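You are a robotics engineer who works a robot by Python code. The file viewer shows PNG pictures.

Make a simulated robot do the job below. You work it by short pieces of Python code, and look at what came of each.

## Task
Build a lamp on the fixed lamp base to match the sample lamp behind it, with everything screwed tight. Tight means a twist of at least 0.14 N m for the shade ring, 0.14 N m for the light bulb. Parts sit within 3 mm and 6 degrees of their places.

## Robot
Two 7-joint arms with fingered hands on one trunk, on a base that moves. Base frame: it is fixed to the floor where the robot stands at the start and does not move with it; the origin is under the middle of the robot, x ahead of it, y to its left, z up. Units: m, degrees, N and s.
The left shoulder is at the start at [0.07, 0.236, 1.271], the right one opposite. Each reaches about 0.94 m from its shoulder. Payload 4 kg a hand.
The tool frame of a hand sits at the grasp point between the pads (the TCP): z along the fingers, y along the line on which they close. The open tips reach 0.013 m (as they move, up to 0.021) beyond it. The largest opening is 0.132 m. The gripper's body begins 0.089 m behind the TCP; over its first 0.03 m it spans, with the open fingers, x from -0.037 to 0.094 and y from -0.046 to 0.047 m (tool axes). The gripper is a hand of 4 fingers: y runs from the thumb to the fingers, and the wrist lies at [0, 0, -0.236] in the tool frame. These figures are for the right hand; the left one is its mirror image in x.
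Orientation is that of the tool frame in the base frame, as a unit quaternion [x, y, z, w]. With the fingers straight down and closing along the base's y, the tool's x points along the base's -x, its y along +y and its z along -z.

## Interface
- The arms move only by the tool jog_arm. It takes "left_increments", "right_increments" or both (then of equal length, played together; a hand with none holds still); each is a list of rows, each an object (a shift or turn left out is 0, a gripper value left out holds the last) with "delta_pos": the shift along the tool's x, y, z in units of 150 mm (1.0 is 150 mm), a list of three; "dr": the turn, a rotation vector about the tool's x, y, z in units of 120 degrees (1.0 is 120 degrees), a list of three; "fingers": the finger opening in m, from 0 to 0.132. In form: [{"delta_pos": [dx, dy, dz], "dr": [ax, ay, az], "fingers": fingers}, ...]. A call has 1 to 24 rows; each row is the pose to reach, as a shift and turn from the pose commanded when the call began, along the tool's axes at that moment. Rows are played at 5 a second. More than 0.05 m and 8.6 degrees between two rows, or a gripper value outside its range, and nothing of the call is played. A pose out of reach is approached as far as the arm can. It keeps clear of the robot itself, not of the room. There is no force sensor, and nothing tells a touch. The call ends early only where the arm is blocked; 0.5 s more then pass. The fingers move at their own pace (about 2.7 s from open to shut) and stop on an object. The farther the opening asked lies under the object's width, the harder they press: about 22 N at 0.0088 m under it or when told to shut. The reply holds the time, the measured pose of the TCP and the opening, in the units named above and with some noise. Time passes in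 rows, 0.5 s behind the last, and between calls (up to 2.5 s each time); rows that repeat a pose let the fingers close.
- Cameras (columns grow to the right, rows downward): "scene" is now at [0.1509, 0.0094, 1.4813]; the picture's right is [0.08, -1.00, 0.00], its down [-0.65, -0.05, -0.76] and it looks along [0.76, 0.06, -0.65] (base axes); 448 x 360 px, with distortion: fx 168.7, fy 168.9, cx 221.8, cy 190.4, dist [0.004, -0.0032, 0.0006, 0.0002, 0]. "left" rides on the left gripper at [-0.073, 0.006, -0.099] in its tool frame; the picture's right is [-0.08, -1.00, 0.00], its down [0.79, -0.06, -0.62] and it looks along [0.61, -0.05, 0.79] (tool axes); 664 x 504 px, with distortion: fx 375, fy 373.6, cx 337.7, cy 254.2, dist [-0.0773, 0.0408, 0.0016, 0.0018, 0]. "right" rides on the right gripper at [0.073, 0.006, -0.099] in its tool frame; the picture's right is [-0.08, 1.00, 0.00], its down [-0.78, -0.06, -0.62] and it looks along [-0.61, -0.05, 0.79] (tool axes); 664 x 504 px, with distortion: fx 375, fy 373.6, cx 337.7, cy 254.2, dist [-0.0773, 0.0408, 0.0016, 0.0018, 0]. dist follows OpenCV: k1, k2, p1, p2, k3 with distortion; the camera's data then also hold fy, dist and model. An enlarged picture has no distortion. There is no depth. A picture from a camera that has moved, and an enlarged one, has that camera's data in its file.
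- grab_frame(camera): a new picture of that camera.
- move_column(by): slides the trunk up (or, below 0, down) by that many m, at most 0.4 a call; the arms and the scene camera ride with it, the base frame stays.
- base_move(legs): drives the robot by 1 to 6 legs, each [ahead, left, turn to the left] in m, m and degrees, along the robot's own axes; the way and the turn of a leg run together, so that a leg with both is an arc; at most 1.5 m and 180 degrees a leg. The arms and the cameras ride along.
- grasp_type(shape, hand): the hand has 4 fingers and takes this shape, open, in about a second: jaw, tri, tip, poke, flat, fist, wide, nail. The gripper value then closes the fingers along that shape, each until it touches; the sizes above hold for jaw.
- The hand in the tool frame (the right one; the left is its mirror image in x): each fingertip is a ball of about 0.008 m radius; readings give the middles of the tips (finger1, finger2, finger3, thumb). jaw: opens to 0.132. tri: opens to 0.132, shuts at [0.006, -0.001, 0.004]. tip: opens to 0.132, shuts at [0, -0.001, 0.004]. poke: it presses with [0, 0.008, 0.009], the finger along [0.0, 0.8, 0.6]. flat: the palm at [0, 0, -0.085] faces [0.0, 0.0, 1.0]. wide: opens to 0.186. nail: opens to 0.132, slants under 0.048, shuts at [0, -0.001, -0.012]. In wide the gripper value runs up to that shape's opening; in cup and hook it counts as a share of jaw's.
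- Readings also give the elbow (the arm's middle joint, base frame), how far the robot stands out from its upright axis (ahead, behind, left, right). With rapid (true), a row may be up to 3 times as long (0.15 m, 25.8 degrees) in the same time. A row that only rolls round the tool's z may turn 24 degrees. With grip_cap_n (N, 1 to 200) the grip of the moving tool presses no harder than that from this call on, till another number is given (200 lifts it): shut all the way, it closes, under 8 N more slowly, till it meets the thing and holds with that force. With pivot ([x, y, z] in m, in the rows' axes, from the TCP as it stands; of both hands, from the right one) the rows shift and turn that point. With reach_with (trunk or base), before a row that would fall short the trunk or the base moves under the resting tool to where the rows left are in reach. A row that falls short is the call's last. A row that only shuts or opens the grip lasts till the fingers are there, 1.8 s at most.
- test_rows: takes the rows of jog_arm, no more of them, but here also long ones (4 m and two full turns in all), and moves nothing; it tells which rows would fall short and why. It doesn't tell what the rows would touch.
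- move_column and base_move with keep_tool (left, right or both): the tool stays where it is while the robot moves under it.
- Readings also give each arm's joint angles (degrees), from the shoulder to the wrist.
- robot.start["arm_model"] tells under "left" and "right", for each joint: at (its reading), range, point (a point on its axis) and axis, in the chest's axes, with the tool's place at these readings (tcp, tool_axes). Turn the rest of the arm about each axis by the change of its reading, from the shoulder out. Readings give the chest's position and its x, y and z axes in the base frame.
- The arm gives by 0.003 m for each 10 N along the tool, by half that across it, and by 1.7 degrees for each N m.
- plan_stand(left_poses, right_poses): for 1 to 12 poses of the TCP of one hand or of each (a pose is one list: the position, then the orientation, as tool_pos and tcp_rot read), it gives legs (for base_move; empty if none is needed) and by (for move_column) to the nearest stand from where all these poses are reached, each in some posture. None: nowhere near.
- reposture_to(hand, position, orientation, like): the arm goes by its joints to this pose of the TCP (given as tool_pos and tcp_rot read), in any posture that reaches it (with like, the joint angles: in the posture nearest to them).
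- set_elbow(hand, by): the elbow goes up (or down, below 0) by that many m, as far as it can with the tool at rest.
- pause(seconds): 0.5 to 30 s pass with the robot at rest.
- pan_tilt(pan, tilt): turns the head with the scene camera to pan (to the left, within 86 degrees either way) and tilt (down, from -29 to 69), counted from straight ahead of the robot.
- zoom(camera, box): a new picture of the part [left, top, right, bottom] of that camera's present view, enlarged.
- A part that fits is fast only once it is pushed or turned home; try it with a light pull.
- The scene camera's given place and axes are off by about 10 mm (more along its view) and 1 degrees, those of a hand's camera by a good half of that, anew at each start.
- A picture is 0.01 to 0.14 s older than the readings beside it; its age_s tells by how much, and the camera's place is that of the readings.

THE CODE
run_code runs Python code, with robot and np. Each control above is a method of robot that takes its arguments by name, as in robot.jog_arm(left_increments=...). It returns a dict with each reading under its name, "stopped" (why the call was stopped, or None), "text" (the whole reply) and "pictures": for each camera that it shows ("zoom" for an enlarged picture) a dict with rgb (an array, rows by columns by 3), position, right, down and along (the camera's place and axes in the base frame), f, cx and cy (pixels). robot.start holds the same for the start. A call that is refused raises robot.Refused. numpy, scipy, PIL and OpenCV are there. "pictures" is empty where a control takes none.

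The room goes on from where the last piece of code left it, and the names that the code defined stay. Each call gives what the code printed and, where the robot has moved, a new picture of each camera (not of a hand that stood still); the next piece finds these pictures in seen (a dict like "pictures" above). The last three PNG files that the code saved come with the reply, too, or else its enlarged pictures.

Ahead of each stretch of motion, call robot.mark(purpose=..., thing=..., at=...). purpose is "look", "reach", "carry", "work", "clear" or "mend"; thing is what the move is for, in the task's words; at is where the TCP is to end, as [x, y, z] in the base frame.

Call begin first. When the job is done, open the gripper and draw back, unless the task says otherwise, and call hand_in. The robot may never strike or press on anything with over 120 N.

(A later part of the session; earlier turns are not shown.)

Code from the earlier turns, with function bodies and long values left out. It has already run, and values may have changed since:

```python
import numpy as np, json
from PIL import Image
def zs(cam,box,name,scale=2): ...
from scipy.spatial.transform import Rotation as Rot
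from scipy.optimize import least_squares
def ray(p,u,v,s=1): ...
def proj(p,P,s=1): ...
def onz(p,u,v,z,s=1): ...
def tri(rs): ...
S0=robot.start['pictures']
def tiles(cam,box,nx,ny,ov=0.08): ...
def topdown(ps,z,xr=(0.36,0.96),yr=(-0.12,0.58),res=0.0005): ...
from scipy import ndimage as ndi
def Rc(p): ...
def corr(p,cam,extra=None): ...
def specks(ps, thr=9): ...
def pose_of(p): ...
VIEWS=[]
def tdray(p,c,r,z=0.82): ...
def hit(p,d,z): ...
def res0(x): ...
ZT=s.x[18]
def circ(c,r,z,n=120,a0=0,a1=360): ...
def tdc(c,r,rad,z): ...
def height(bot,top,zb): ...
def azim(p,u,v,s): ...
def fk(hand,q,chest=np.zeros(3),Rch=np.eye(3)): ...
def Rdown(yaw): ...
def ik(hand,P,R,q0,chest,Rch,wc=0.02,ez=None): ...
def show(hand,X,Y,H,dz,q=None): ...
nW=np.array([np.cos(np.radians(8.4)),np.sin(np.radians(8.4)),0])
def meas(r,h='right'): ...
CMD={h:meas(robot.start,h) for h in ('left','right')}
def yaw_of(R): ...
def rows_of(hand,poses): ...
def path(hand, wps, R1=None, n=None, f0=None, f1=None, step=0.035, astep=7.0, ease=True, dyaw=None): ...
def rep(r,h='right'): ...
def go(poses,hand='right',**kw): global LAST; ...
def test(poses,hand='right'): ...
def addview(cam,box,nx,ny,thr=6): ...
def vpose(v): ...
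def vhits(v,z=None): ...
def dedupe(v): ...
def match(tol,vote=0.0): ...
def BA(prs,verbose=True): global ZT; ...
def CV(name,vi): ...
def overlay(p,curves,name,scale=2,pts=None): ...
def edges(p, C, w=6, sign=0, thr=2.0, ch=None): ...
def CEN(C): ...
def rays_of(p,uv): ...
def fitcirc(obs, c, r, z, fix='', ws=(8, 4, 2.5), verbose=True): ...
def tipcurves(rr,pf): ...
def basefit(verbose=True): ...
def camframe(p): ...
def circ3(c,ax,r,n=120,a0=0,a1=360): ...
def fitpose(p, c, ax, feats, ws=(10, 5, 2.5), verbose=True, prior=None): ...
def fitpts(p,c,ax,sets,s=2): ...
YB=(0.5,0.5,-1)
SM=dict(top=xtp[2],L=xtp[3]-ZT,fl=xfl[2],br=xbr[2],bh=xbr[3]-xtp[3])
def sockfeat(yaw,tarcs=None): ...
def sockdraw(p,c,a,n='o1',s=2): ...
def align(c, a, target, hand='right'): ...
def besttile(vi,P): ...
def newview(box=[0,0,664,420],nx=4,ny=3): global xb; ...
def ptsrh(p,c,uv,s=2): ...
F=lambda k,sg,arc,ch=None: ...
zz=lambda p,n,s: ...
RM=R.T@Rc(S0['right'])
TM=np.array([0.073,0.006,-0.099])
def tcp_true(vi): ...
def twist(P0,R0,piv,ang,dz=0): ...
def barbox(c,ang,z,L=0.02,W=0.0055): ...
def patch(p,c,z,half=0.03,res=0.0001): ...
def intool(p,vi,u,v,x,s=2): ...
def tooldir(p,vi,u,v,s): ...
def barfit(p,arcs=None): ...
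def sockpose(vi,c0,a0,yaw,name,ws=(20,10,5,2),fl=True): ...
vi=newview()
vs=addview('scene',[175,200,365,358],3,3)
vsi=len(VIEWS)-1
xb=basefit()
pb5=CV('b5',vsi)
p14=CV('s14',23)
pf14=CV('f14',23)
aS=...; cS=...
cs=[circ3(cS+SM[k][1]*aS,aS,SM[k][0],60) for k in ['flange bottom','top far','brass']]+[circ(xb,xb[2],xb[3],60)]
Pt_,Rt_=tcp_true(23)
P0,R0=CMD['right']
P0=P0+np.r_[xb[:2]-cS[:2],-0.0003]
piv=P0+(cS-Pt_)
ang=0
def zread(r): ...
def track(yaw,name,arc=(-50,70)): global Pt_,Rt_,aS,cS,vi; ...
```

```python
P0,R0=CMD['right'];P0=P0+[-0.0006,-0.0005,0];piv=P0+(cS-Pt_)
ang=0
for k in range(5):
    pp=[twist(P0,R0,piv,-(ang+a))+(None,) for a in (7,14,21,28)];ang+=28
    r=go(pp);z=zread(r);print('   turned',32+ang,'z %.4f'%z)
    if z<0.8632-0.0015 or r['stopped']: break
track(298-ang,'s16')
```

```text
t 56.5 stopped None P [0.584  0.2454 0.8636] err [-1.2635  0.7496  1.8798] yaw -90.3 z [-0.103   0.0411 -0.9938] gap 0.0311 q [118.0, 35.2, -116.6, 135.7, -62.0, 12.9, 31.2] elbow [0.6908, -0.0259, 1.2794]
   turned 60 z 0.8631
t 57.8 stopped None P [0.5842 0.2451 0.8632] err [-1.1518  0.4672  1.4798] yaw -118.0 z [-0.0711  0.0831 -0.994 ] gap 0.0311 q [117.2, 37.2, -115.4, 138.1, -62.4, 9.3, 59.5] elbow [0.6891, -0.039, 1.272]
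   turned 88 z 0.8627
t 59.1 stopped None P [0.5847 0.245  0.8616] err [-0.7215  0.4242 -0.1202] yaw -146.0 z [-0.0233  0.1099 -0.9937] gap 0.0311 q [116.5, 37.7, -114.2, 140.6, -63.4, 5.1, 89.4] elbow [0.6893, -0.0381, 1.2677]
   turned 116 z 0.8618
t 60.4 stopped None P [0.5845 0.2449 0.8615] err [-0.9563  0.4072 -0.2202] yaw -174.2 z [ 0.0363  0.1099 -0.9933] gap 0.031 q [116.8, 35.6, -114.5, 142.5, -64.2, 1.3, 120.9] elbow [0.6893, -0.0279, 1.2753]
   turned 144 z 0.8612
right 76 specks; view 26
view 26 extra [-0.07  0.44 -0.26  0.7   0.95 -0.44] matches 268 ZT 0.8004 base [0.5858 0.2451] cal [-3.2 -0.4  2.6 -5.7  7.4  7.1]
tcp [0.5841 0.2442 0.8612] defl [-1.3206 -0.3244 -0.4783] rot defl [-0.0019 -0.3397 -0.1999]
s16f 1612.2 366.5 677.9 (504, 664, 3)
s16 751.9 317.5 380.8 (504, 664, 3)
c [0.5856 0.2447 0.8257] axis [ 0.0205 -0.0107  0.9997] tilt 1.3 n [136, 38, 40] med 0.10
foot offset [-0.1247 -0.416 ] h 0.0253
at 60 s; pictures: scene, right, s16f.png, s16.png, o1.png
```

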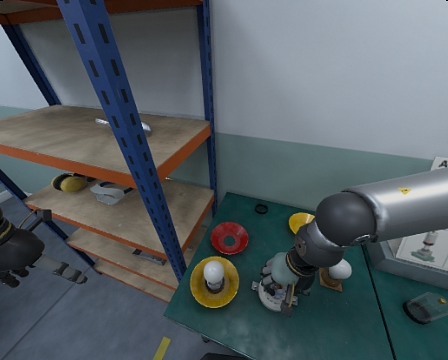

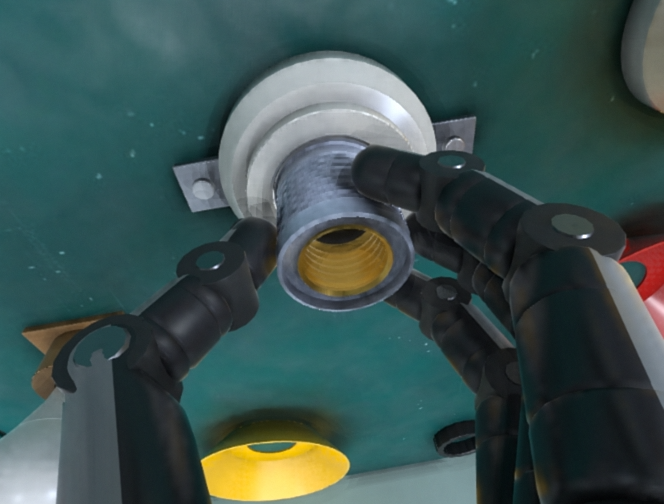

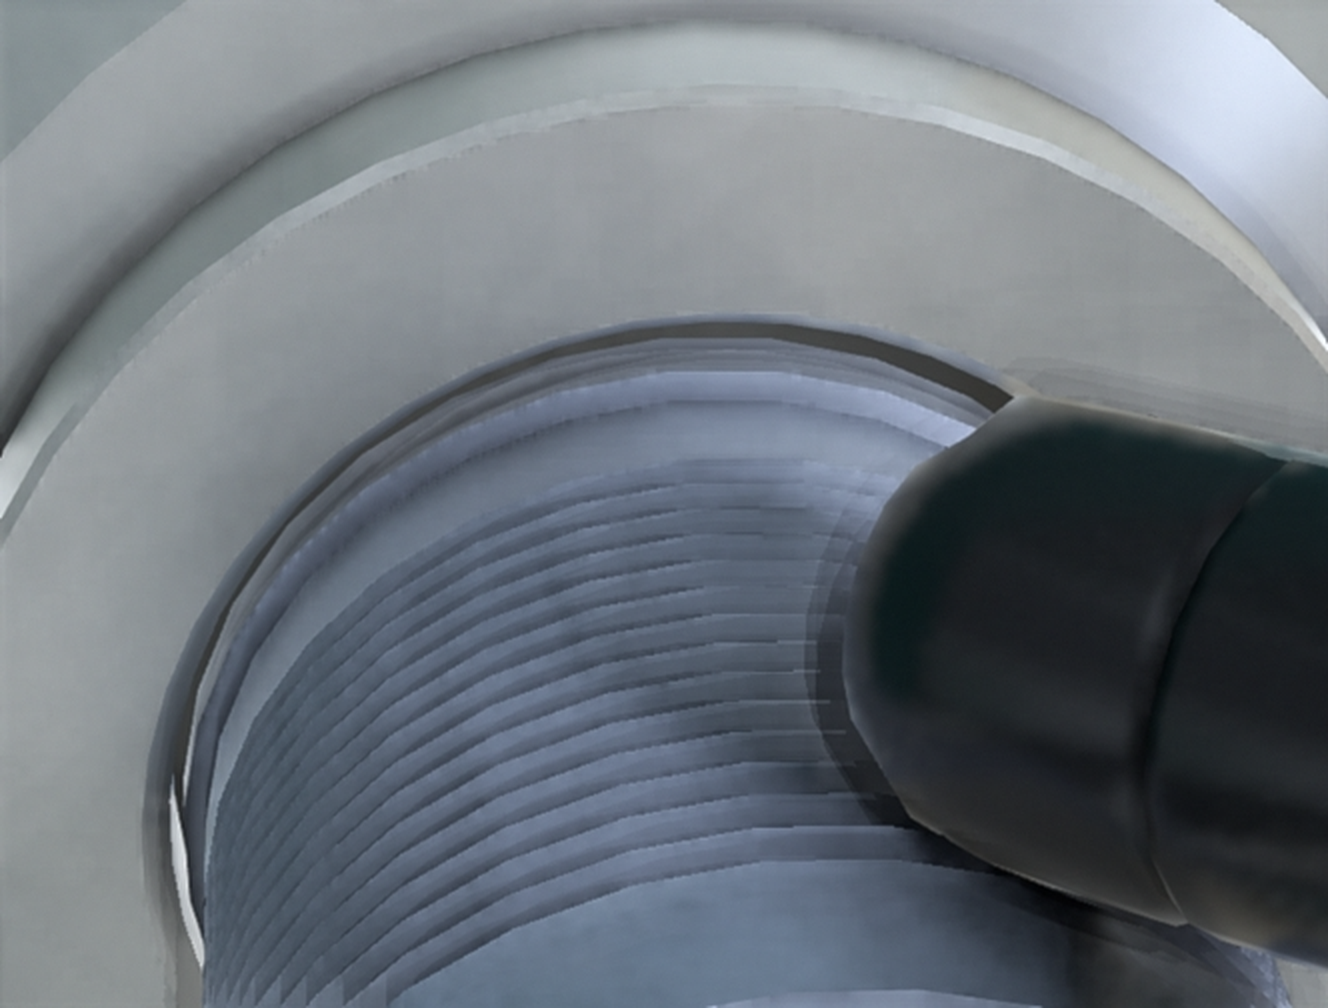

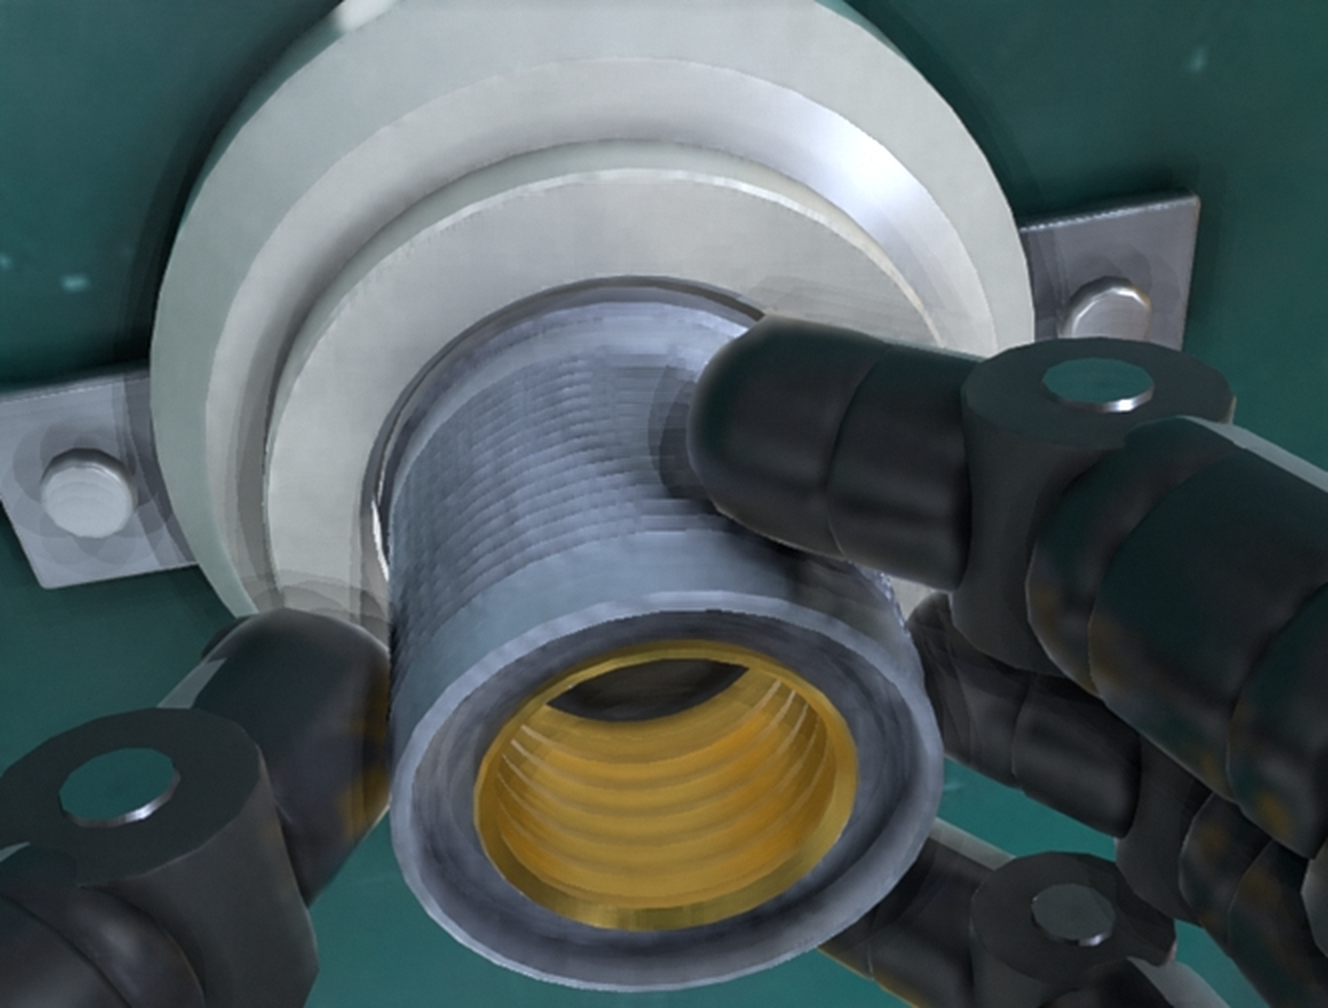

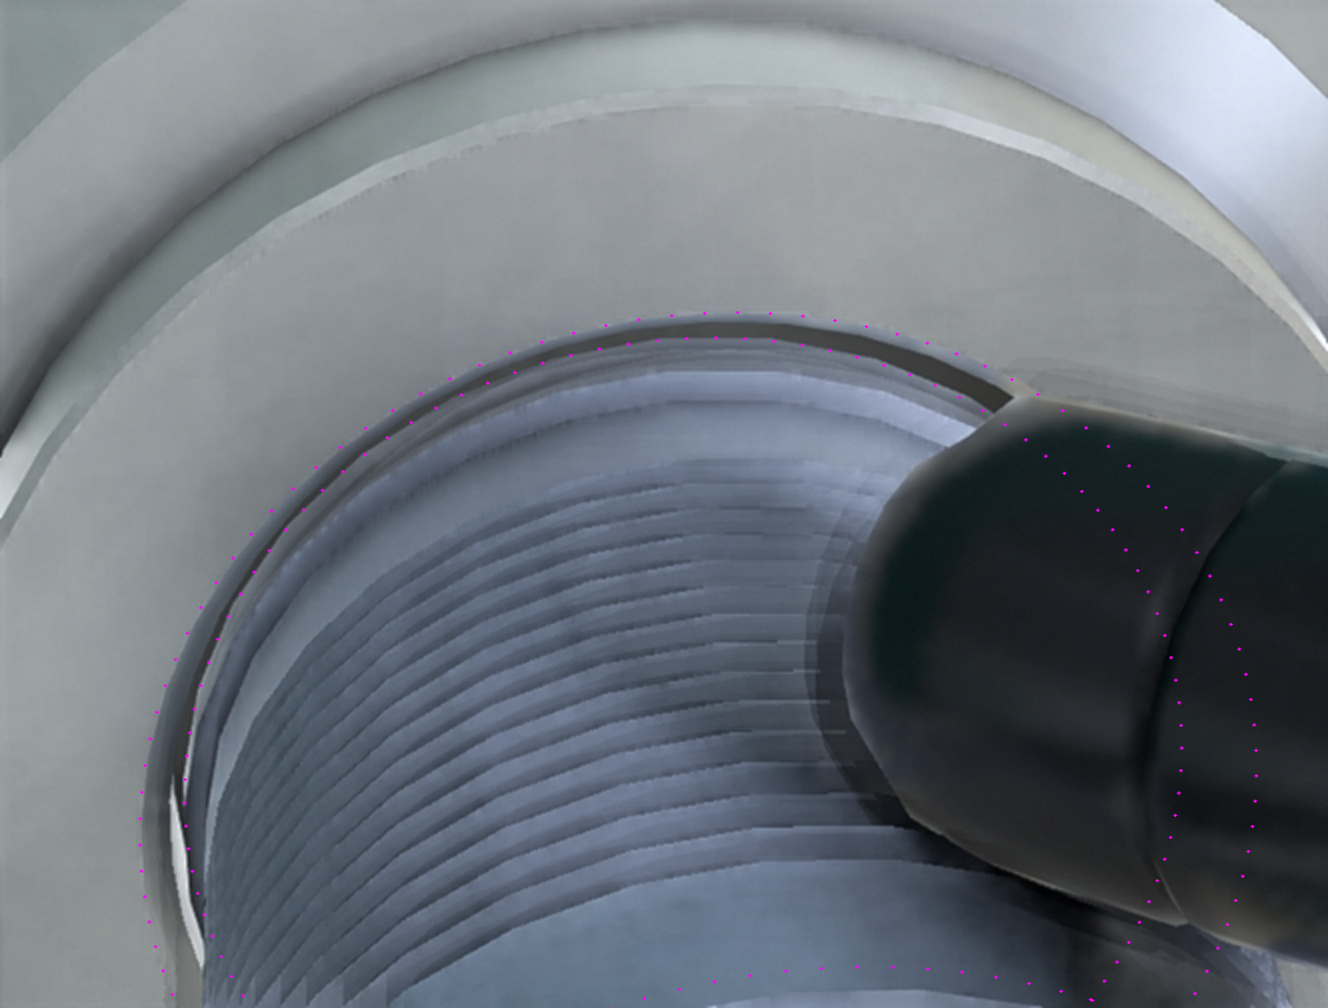

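```python
P0,R0=CMD['right']
pp=[(P0-[0,0,d],R0,None) for d in (0.002,0.004,0.006,0.008)]
robot.mark(purpose='work',thing='lamp socket (press home)',at=[float(x) for x in pp[-1][0]])
r=go(pp);print(r['right_fingertips'])
Pp,Rp=Pt_,Rt_;vi=newview();Pt_,Rt_=tcp_true(vi);print('tcp',Pt_,'defl',(Pt_-CMD['right'][0])*1000)
cS,aS=sockpose(vi,cS-[0,0,0.003],aS,186,'s17',fl=False)
```

```text
t 61.6 stopped None P [0.5833 0.2455 0.8579] err [-2.1563  1.0072  4.1798] yaw -174.2 z [ 0.0382  0.11   -0.9932] gap 0.0315 q [116.0, 35.5, -114.8, 142.3, -64.1, 0.3, 120.6] elbow [0.6893, -0.0246, 1.2705]
[[0.0234, 0.0144, 0.0051], [-0.0003, 0.0268, 0.0053], [-0.0233, 0.0163, 0.006], [-0.0001, -0.0294, 0.0028]]
right 82 specks; view 27
view 27 extra [ 0.45  0.09  1.32  0.22 -0.06 -0.32] matches 266 ZT 0.8004 base [0.5857 0.2451] cal [-3.1 -0.4  2.7 -5.7  7.5  7.1]
tcp [0.5836 0.2444 0.8566] defl [-1.8775 -0.0657  2.861 ]
s17 751.9 317.5 380.8 (504, 664, 3)
foot offset [1.4638 0.3376] h 0.0210 axis [-0.0323 -0.0078  0.9994]
at 62 s; pictures: scene, right, s17.png, o1.png
```

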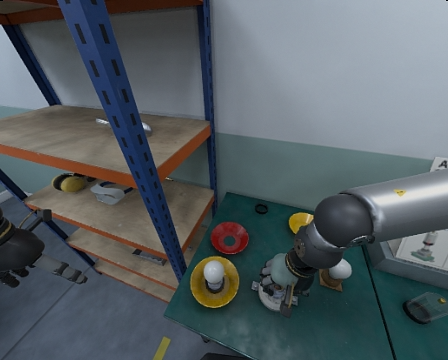

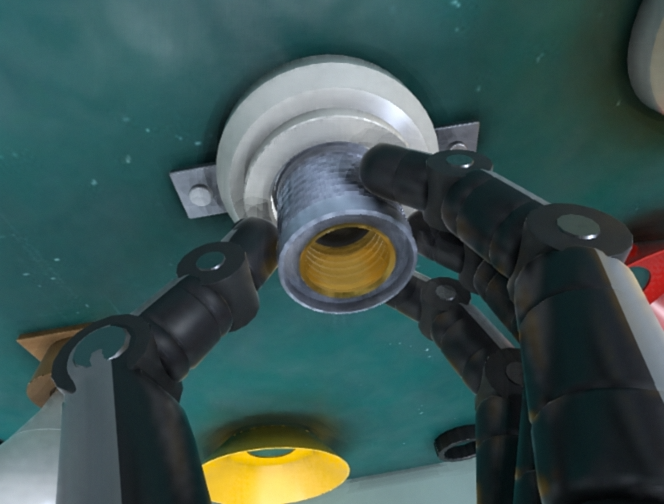

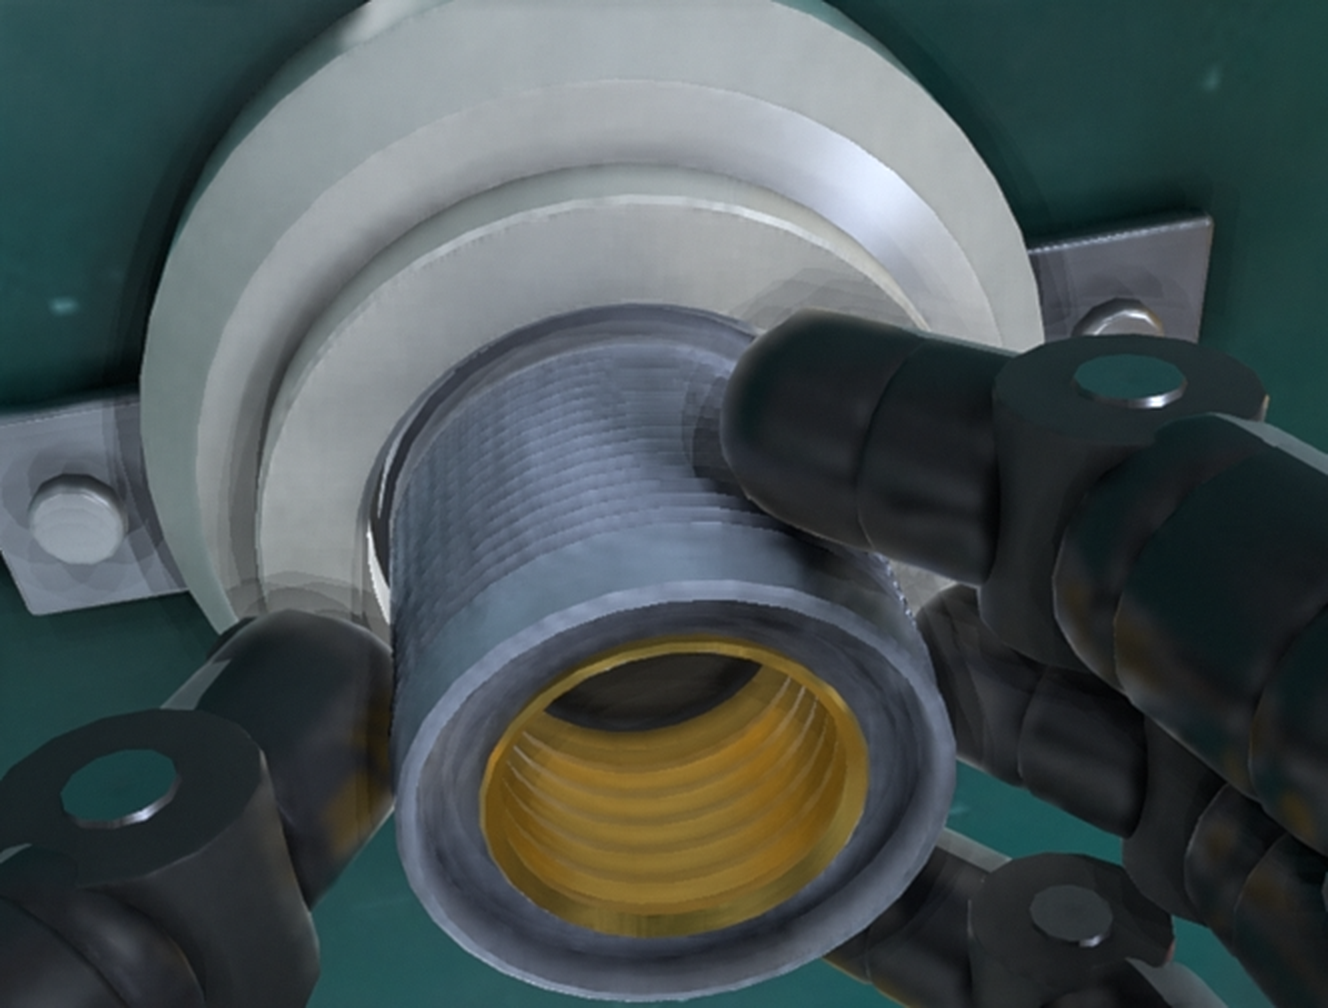

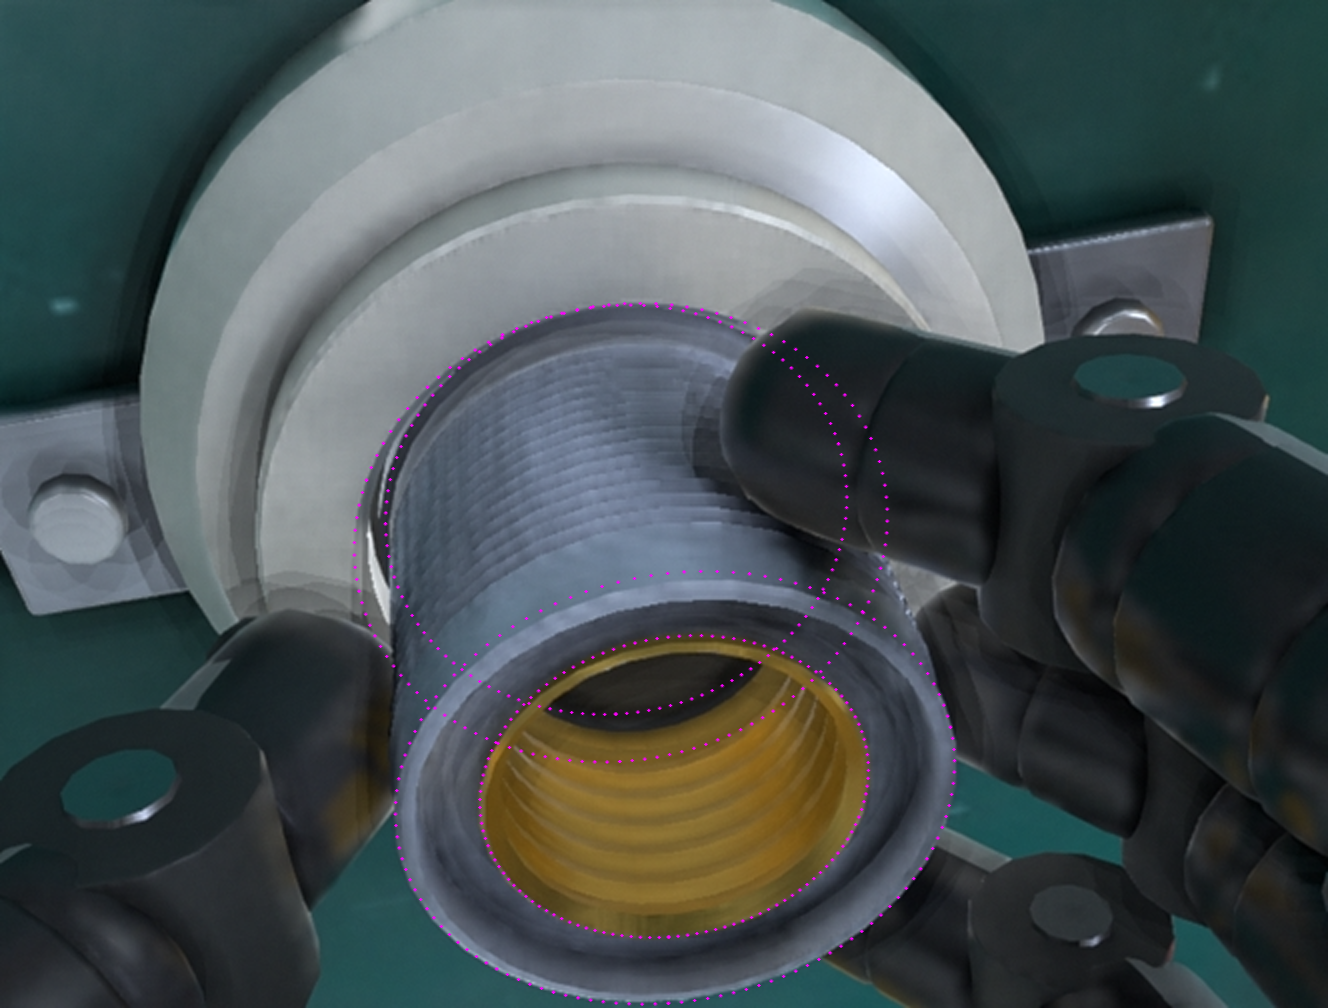

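```python
P0,R0=CMD['right'];Pseat=P0.copy();top_seat=cS+0.0442*aS
P1=np.r_[P0[:2]+[-0.0005,0.0003],0.8595]
robot.mark(purpose='work',thing='lamp socket (light pull to try it)',at=[float(x) for x in P1])
r=go([((P0+P1)/2,R0,None),(P1,R0,None)]);print(r['right_fingertips'])
vi=newview();Pt_,Rt_=tcp_true(vi);print('tcp',Pt_,'defl',(Pt_-CMD['right'][0])*1000)
cS,aS=sockpose(vi,cS+[0,0,0.001],aS,186,'s18',fl=False);print('top moved',(cS+0.0442*aS-top_seat)*1000)
```

```text
t 62.2 stopped None P [0.5838 0.2455 0.8584] err [-1.1563  0.7072 -1.1   ] yaw -174.3 z [ 0.0325  0.1076 -0.9937] gap 0.0314 q [116.2, 35.4, -114.5, 142.3, -64.3, 1.0, 120.9] elbow [0.6898, -0.0241, 1.2746]
[[0.0234, 0.0144, 0.0051], [-0.0003, 0.0268, 0.0053], [-0.0233, 0.0163, 0.006], [0.0002, -0.0298, 0.0032]]
right 77 specks; view 28
view 28 extra [ 0.52  0.72 -0.03  1.63 -0.53 -1.39] matches 268 ZT 0.8003 base [0.5856 0.2451] cal [-3.1 -0.4  2.7 -5.6  7.4  7. ]
tcp [0.5836 0.2445 0.8579] defl [-1.3558 -0.2651 -1.5787]
s18 751.9 317.5 380.8 (504, 664, 3)
foot offset [1.1658 0.3464] h 0.0210 axis [-0.0273 -0.0066  0.9996]
top moved [-0.1275  0.0594  0.0012]
at 62 s; pictures: scene, s18.png, o1.png
```

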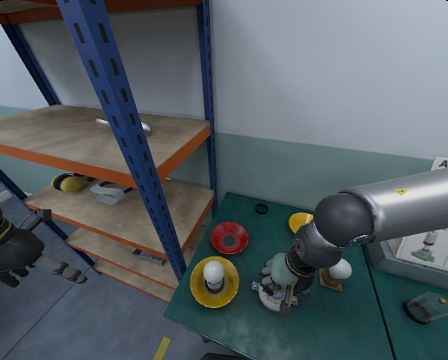

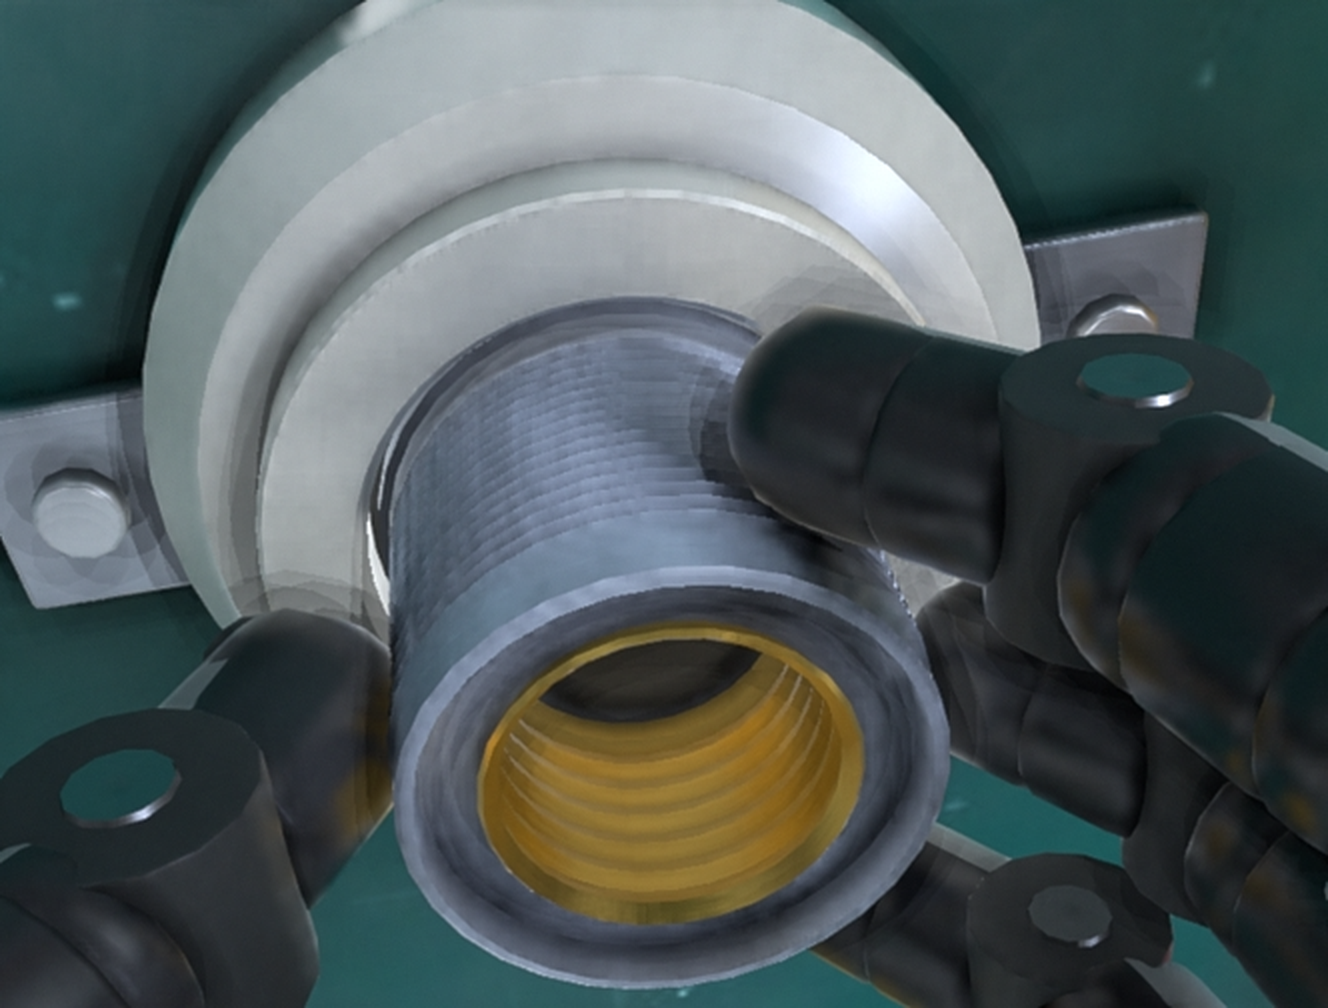

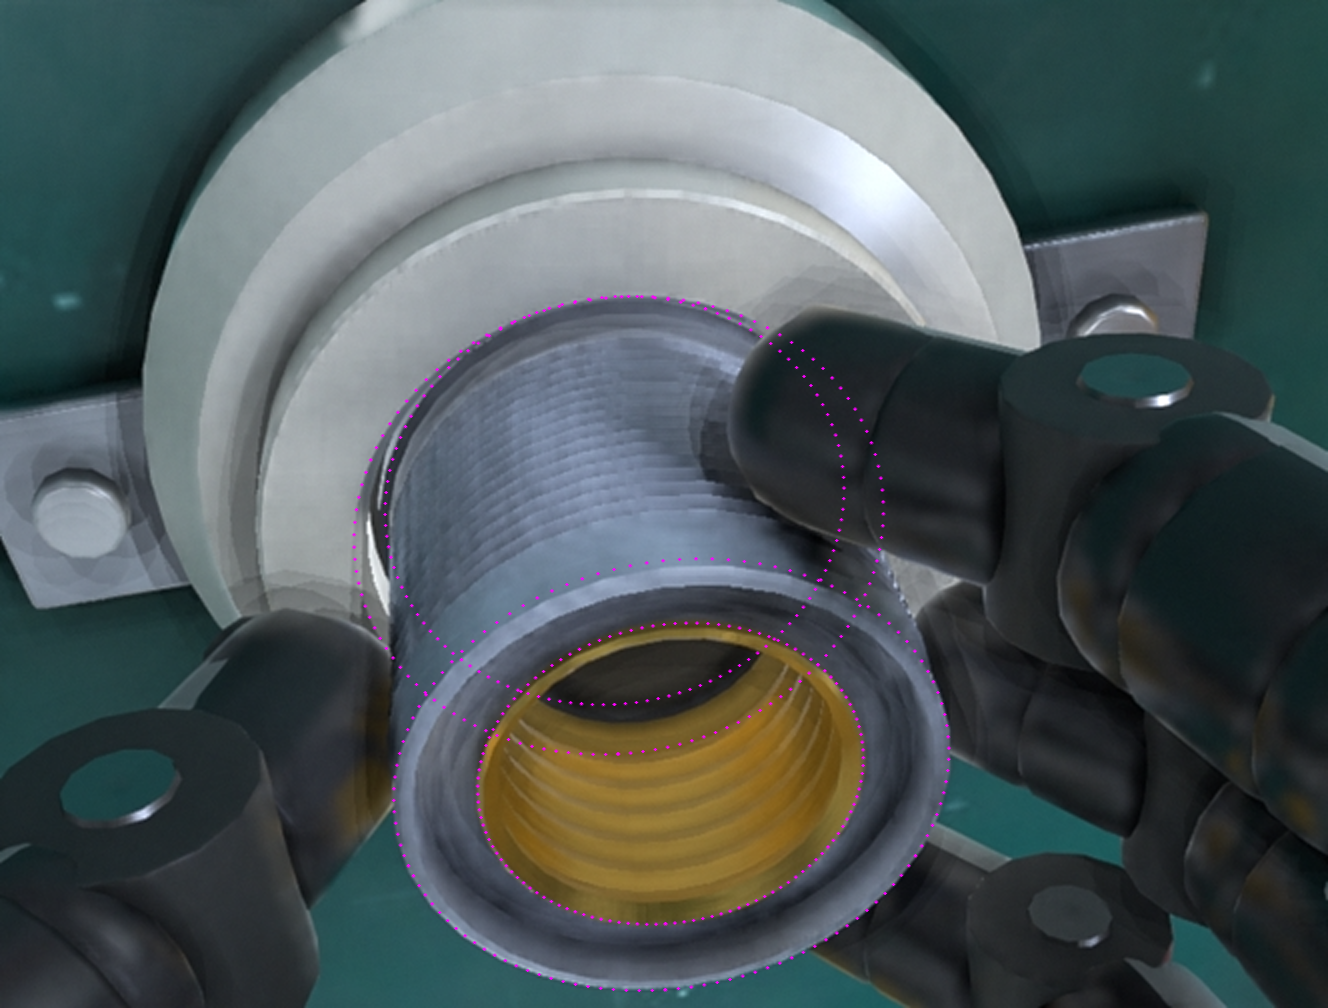

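```python
P0,R0=CMD['right']
r=go([(P0+[0,0,0.0016],R0,None)]);print(r['right_fingertips'])
vi=newview();Pt_,Rt_=tcp_true(vi);print('tcp',Pt_,'defl',(Pt_-CMD['right'][0])*1000)
cS,aS=sockpose(vi,cS+[0,0,0.0005],aS,186,'s19',fl=False);print('top moved',(cS+0.0442*aS-top_seat)*1000,'top',cS+0.0442*aS)
im=Image.open('o1.png');im.resize((664,504)).save('o1.png');Image.open('s19.png').resize((332,252)).save('s19.png')
```

```text
t 62.6 stopped None P [0.5838 0.2455 0.8588] err [-1.1563  0.7072 -2.3   ] yaw -174.3 z [ 0.0325  0.1076 -0.9937] gap 0.0313 q [116.3, 35.4, -114.4, 142.4, -64.3, 0.9, 121.1] elbow [0.6913, -0.0267, 1.2732]
[[0.0234, 0.0144, 0.0051], [-0.0003, 0.0268, 0.0053], [-0.0233, 0.0163, 0.006], [0.0002, -0.0298, 0.0032]]
right 78 specks; view 29
view 29 extra [ 0.43  0.65  0.03  1.6  -0.35 -1.5 ] matches 315 ZT 0.8003 base [0.5856 0.2451] cal [-3.  -0.4  2.7 -5.5  7.4  6.9]
tcp [0.5835 0.2445 0.8582] defl [-1.4514 -0.328  -2.8541]
s19 751.9 317.5 380.8 (504, 664, 3)
foot offset [1.2399 0.3472] h 0.0210 axis [-0.0296 -0.0074  0.9995]
top moved [-0.1976  0.0238 -0.0212] top [0.5855 0.2451 0.8655]
at 63 s; pictures: scene, o1.png, s19.png
```

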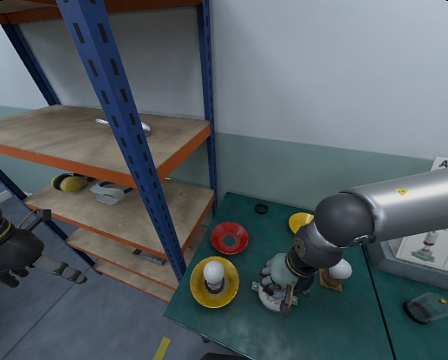

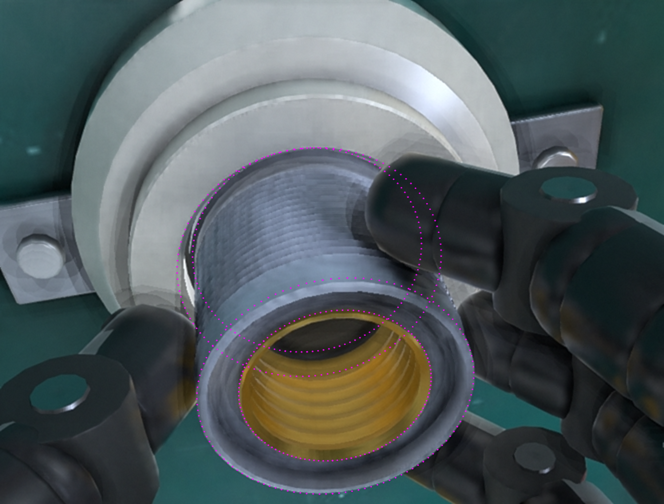

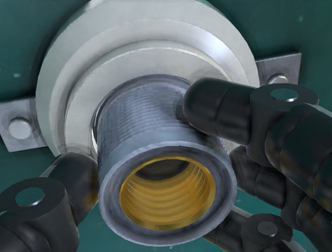

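```python
AXIS=np.array([0.5856,0.2451])
vs=addview('scene',[175,200,365,358],3,3);dedupe(vs);vsi=len(VIEWS)-1;BA(match(0.002,0.008),False);BA(match(0.0012),False);xb=basefit()
pA,pB=CV('bulb',0),CV('Rbulb',2);pC=besttile(7,[0.867,0.196,0.82])
g,e=tri([ray(pA,371,253,2),ray(pB,687,682,2)]);g=onz(pA,371,253,ZT+0.002,2);print(g)
xh=fitcirc([(pA,1,[(-80,80)],YB),(pB,1,[(-80,80)],YB),(pA,1,[(100,260)],YB),(pB,1,[(100,260)],YB)],g,0.0233,ZT+0.0015,fix='z',ws=(6,3,2))
xsh=fitcirc([(pA,-1,None,YB),(pB,-1,[(-170,40)],YB),(pC,-1,None,YB)],xh,0.069,ZT+0.03,ws=(8,4,2))
overlay(pB,[circ(xsh,xsh[2],xsh[3]),circ(xh,xh[2],xh[3]),circ(xsh,0.0415,ZT+0.002)],'o1',1)
pr1,pr3=CV('r1',4),CV('r3',16)
g,e=tri([ray(pr1,663,538,2),ray(pr3,672,566,2)]);print(g,e)
xrg=fitcirc([(pr1,0,[(-70,100)]),(pr3,0,[(-60,120)]),(pr1,-1,[(130,260)]),(pr3,-1,[(150,280)])],g,0.028,ZT+0.013,ws=(8,5,3))
overlay(pr3,[circ(xrg,xrg[2],xrg[3]),circ(xrg,xrg[2],ZT),circ(xrg,0.0225,xrg[3])],'o2',1)
def fitsphere(ps,c,r,arcs,ws=(10,5,2.5),fixr=False):
    x=np.r_[c,r]
    for w in ws:
        E=[]
        for p,arc in zip(ps,arcs):
            o=p['position'];d=x[:3]-o;L=np.linalg.norm(d);d=d/L;u=np.array([0,0,1.])-d*d[2];u/=np.linalg.norm(u);v=np.cross(d,u);a=np.radians(np.linspace(arc[0],arc[1],80))
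            rr=x[3]*np.sqrt(1-(x[3]/L)**2);C=x[:3]-d*x[3]**2/L+rr*(np.outer(np.cos(a),u)+np.outer(np.sin(a),v))
            D=rays_of(p,edges(p,C,w,-1,ch=(0.3,0,0.7)));E.append((o,D/np.linalg.norm(D,axis=1,keepdims=True)))
        s=least_squares(lambda y:np.concatenate([np.linalg.norm(np.cross(y[:3]-o,D),axis=1)-(r if fixr else y[3]) for o,D in E]+[[(y[3]-r)*(1 if fixr else 0)]])*1000,x,loss='cauchy',f_scale=0.15,x_scale=0.001);x=s.x
    print('sphere',x[:3],'h %.4f dia %.4f'%(x[2]-ZT,2*x[3]),[len(D) for o,D in E],'med %.2f'%np.median(np.abs(s.fun)));return x
pb4=besttile(4,[0.707,0.10,0.88]);pb7=besttile(7,[0.707,0.10,0.88])
g,e=tri([ray(pA,548,437,2),ray(pB,483,490,2),ray(corr(dict(S0['right'],**VIEWS[4]['pose']),'right',VIEWS[4]['extra']),146,342,2)]);print(g,e)
xbulb=fitsphere([pA,pB,pb4,pb7],g,0.0275,[(-100,100)]*4)
g,e=tri([ray(CV('sample',0),364,247,2),ray(CV('Lsample',1),750,388,2)])
xsb=fitsphere([CV('sample',0),CV('Lsample',1),CV('sam2',11),besttile(4,[0.516,0.407,0.86])],g,0.0275,[(-100,100)]*4)
```

```text
scene 339 specks; view 30
c [0.5856 0.2451] dia 0.0503 z 0.8299 (h 0.0296) n [129, 130, 140] med 0.06
[0.8662 0.1949 0.8023]
c [0.8669 0.1953] dia 0.0458 z 0.8018 (h 0.0015) n [64, 64, 64, 64] med 0.19
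c [0.8669 0.1953] dia 0.1381 z 0.8300 (h 0.0297) n [144, 84, 104] med 0.15
[0.8969 0.3867 0.8119] [np.float64(0.0001), np.float64(0.0001)]
c [0.8958 0.3864] dia 0.0568 z 0.8143 (h 0.0139) n [63, 68, 52, 50] med 0.27
[0.7056 0.1013 0.8772] [np.float64(0.0006), np.float64(0.0001), np.float64(0.0006)]
sphere [0.7077 0.1016 0.8746] h 0.0743 dia 0.0546 [80, 80, 80, 80] med 0.09
sphere [0.5167 0.4071 0.9076] h 0.1073 dia 0.0549 [77, 80, 80, 80] med 0.11
at 63 s; pictures: o1.png, o2.png
```

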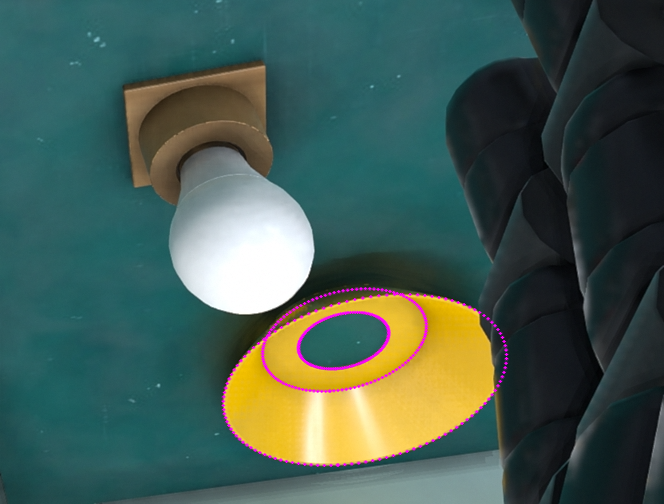

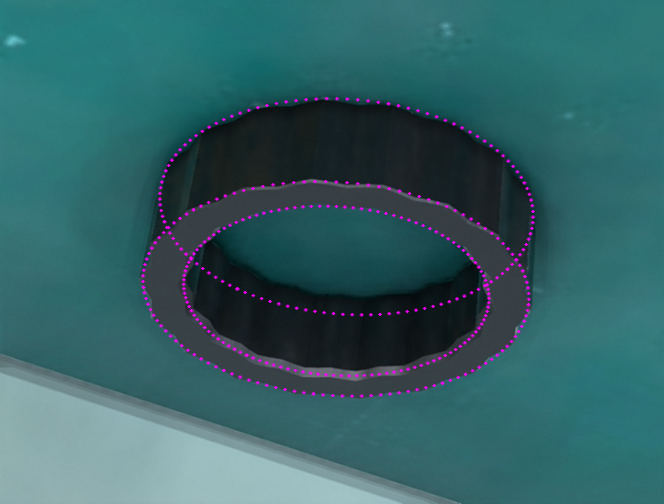

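```python
P0,R0=CMD['right'];Pr=P0-[0,0,0.002]
robot.mark(purpose='clear',thing='lamp socket',at=[float(x) for x in Pr+[0,0,0.05]])
r=go([(Pr,R0,0.03),(Pr,R0,0.07)])
Rs=Rdown(215);SH=np.array([xsh[0],xsh[1]]);Hs=np.r_[SH+[-0.012,0],0.905]
pp=path('right',[Pr+[0.003,0.002,0.035],Pr+[0.05,0.005,0.075],[0.76,0.225,0.935],Hs],R1=Rs,n=14,f0=0.07,f1=0.132)
print(test(pp))
robot.mark(purpose='reach',thing='yellow lamp shade',at=[float(SH[0]),float(SH[1]),0.832])
r=go(pp)
r=robot.grasp_type(shape='wide',hand='right');LAST=r;print(r['right_fingertips'],r['right_finger_gap'])
vi=newview();Pt_,Rt_=tcp_true(vi);print('tcp',Pt_,'defl',(Pt_-CMD['right'][0])*1000,np.degrees(Rot.from_matrix(Rt_@CMD['right'][1].T).as_rotvec()))
```

```text
t 64.7 stopped None P [0.5833 0.2454 0.8594] err [-1.6563  0.6072  0.3   ] yaw -174.3 z [ 0.0325  0.1076 -0.9937] gap 0.0719 q [116.2, 35.4, -114.4, 142.3, -64.3, 1.0, 121.0] elbow [0.6913, -0.0267, 1.2732]
every row is in reach
right fingertips at the last pose, as now bent (base frame): [[0.81, 0.217, 0.899], [0.828, 0.232, 0.901], [0.848, 0.243, 0.9], [0.88, 0.158, 0.902]]
t 68.0 stopped None P [0.8545 0.1958 0.904 ] err [-0.4414  0.512  -1.    ] yaw -145.3 z [-0.0025  0.0013 -1.    ] gap 0.1233 q [120.5, 35.7, -127.9, 90.6, -70.7, 24.1, 39.3] elbow [0.6859, -0.0314, 1.2857]
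[[0.023, 0.1022, -0.0122], [0.0001, 0.1019, -0.0122], [-0.0225, 0.1019, -0.0117], [0.0001, -0.1009, -0.0151]] 0.1848
right 46 specks; view 31
view 31 extra [ 0.19 -0.56  0.01  0.71 -0.56 -0.77] matches 161 ZT 0.8003 base [0.5856 0.2451] cal [-3.1 -0.4  2.6 -5.4  7.4  6.8]
tcp [0.8546 0.1938 0.9049] defl [-0.3812 -1.5065 -0.1104] [-0.0777 -0.0846 -0.0772]
at 69 s; pictures: scene, right, 495_zoom.png, 496_zoom.png, 497_zoom.png
```

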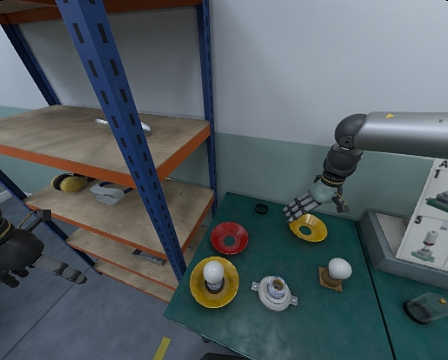

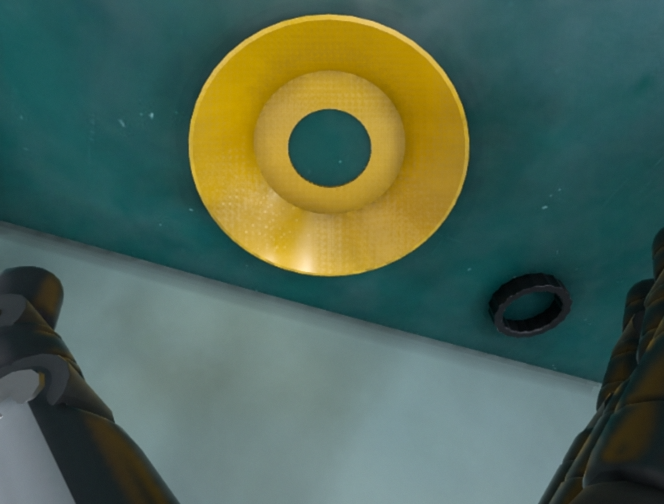

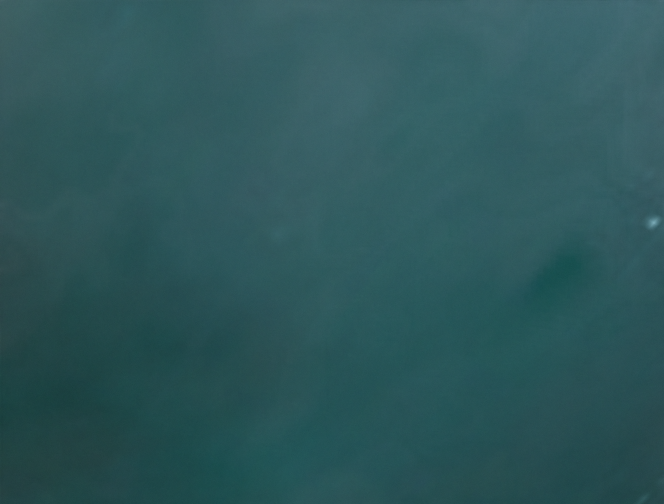

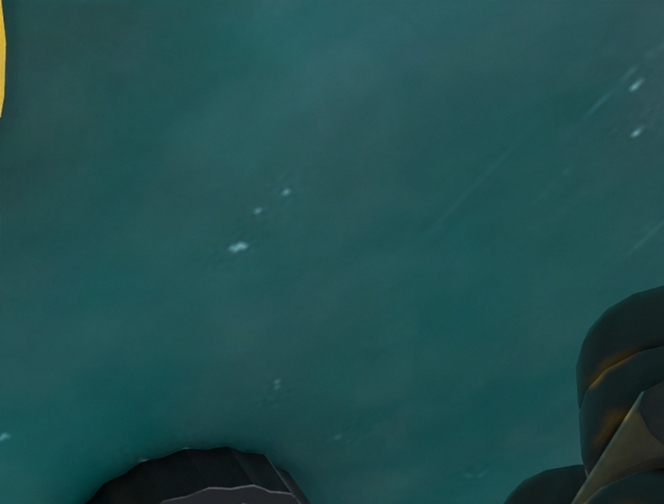

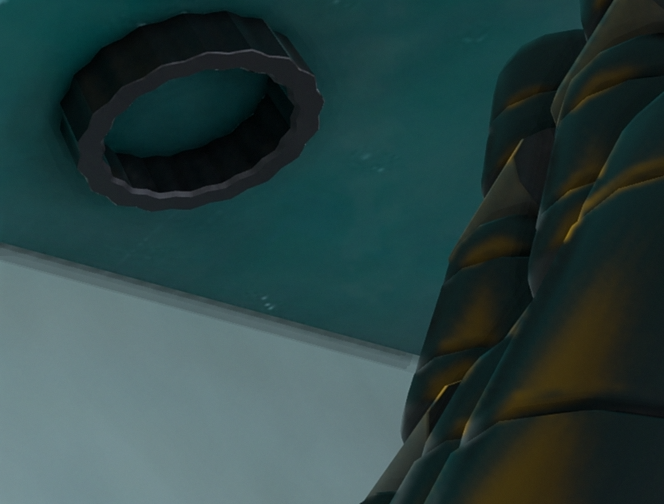

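```python
zs('right',[150,0,510,290],'sh1',1);p=CV('sh1',vi)
xsh=fitcirc([(p,-1,None,YB)],xsh,0.069,ZT+0.0297,fix='z',ws=(6,3,2))
xh=fitcirc([(p,1,None,YB)],xsh,0.023,ZT+0.001,fix='z',ws=(6,3,2))
xfl_=fitcirc([(p,0,None)],xsh,0.0415,ZT+0.002,fix='xy',ws=(6,3,2))
# wall: the paint line seen from two stands
pw=robot.zoom(camera='scene',box=[215,140,330,215])['pictures']['zoom'];pw=corr(pw,'scene',VIEWS[30]['extra']);pw0=CV('rackU',0)
def paint(p,cols,r0,r1):
    g=ndi.gaussian_filter(p['rgb'][...,0].astype(float),2);return [(c,r0+np.argmin(np.gradient(g[r0:r1,c]))) for c in cols]
a=paint(pw0,[320,430],215,270);b=paint(pw,[40,200],40,220);print(a,b)
def f(x):
    out=[]
    for p,pts in ((pw0,a),(pw,b)):
        for u,v in pts:
            P=onz(p,u,v,x[1]);out.append(P@nW-x[0])
    return out
s=least_squares(f,[1.02,1.0]);print('wall n',s.x,s.fun,'ring n',np.r_[xrg[:2],0]@nW)
off=Pt_-CMD['right'][0];CMD['right']=(Pt_.copy(),CMD['right'][1])
G=np.r_[xsh[:2],0.836]
pp=path('right',[G+[-0.001,0,0.03],G],n=6,f0=0.18,f1=0.153)
r=go(pp+[pp[-1]]);print(r['right_fingertips'])
```

```text
sh1 625.1 346.8 443.5 (504, 664, 3)
c [0.8671 0.1952] dia 0.1379 z 0.8300 (h 0.0297) n [144] med 0.00
c [0.8672 0.1952] dia 0.0464 z 0.8013 (h 0.0010) n [144] med 0.08
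c [0.8671 0.1952] dia 0.0842 z 0.8021 (h 0.0018) n [127] med 0.01
[(320, np.int64(240)), (430, np.int64(237))] [(40, np.int64(67)), (200, np.int64(50))]
wall n [0.2227 1.4478] [ 0.0086  0.0082  0.0041 -0.0209] ring n 0.9426432094822993
t 70.9 stopped None P [0.8668 0.1979 0.8353] err [-0.3206  2.7454 -0.7   ] yaw -145.0 z [ 0.0025 -0.0013 -1.    ] gap 0.1554 q [111.3, 35.2, -127.0, 86.4, -66.7, 18.7, 37.4] elbow [0.7014, -0.0233, 1.2431]
[[0.0227, 0.083, 0.0001], [0.0004, 0.0843, -0.0013], [-0.0219, 0.0839, -0.0007], [0.0005, -0.0861, -0.0024]]
at 71 s; pictures: scene, right, sh1.png
```

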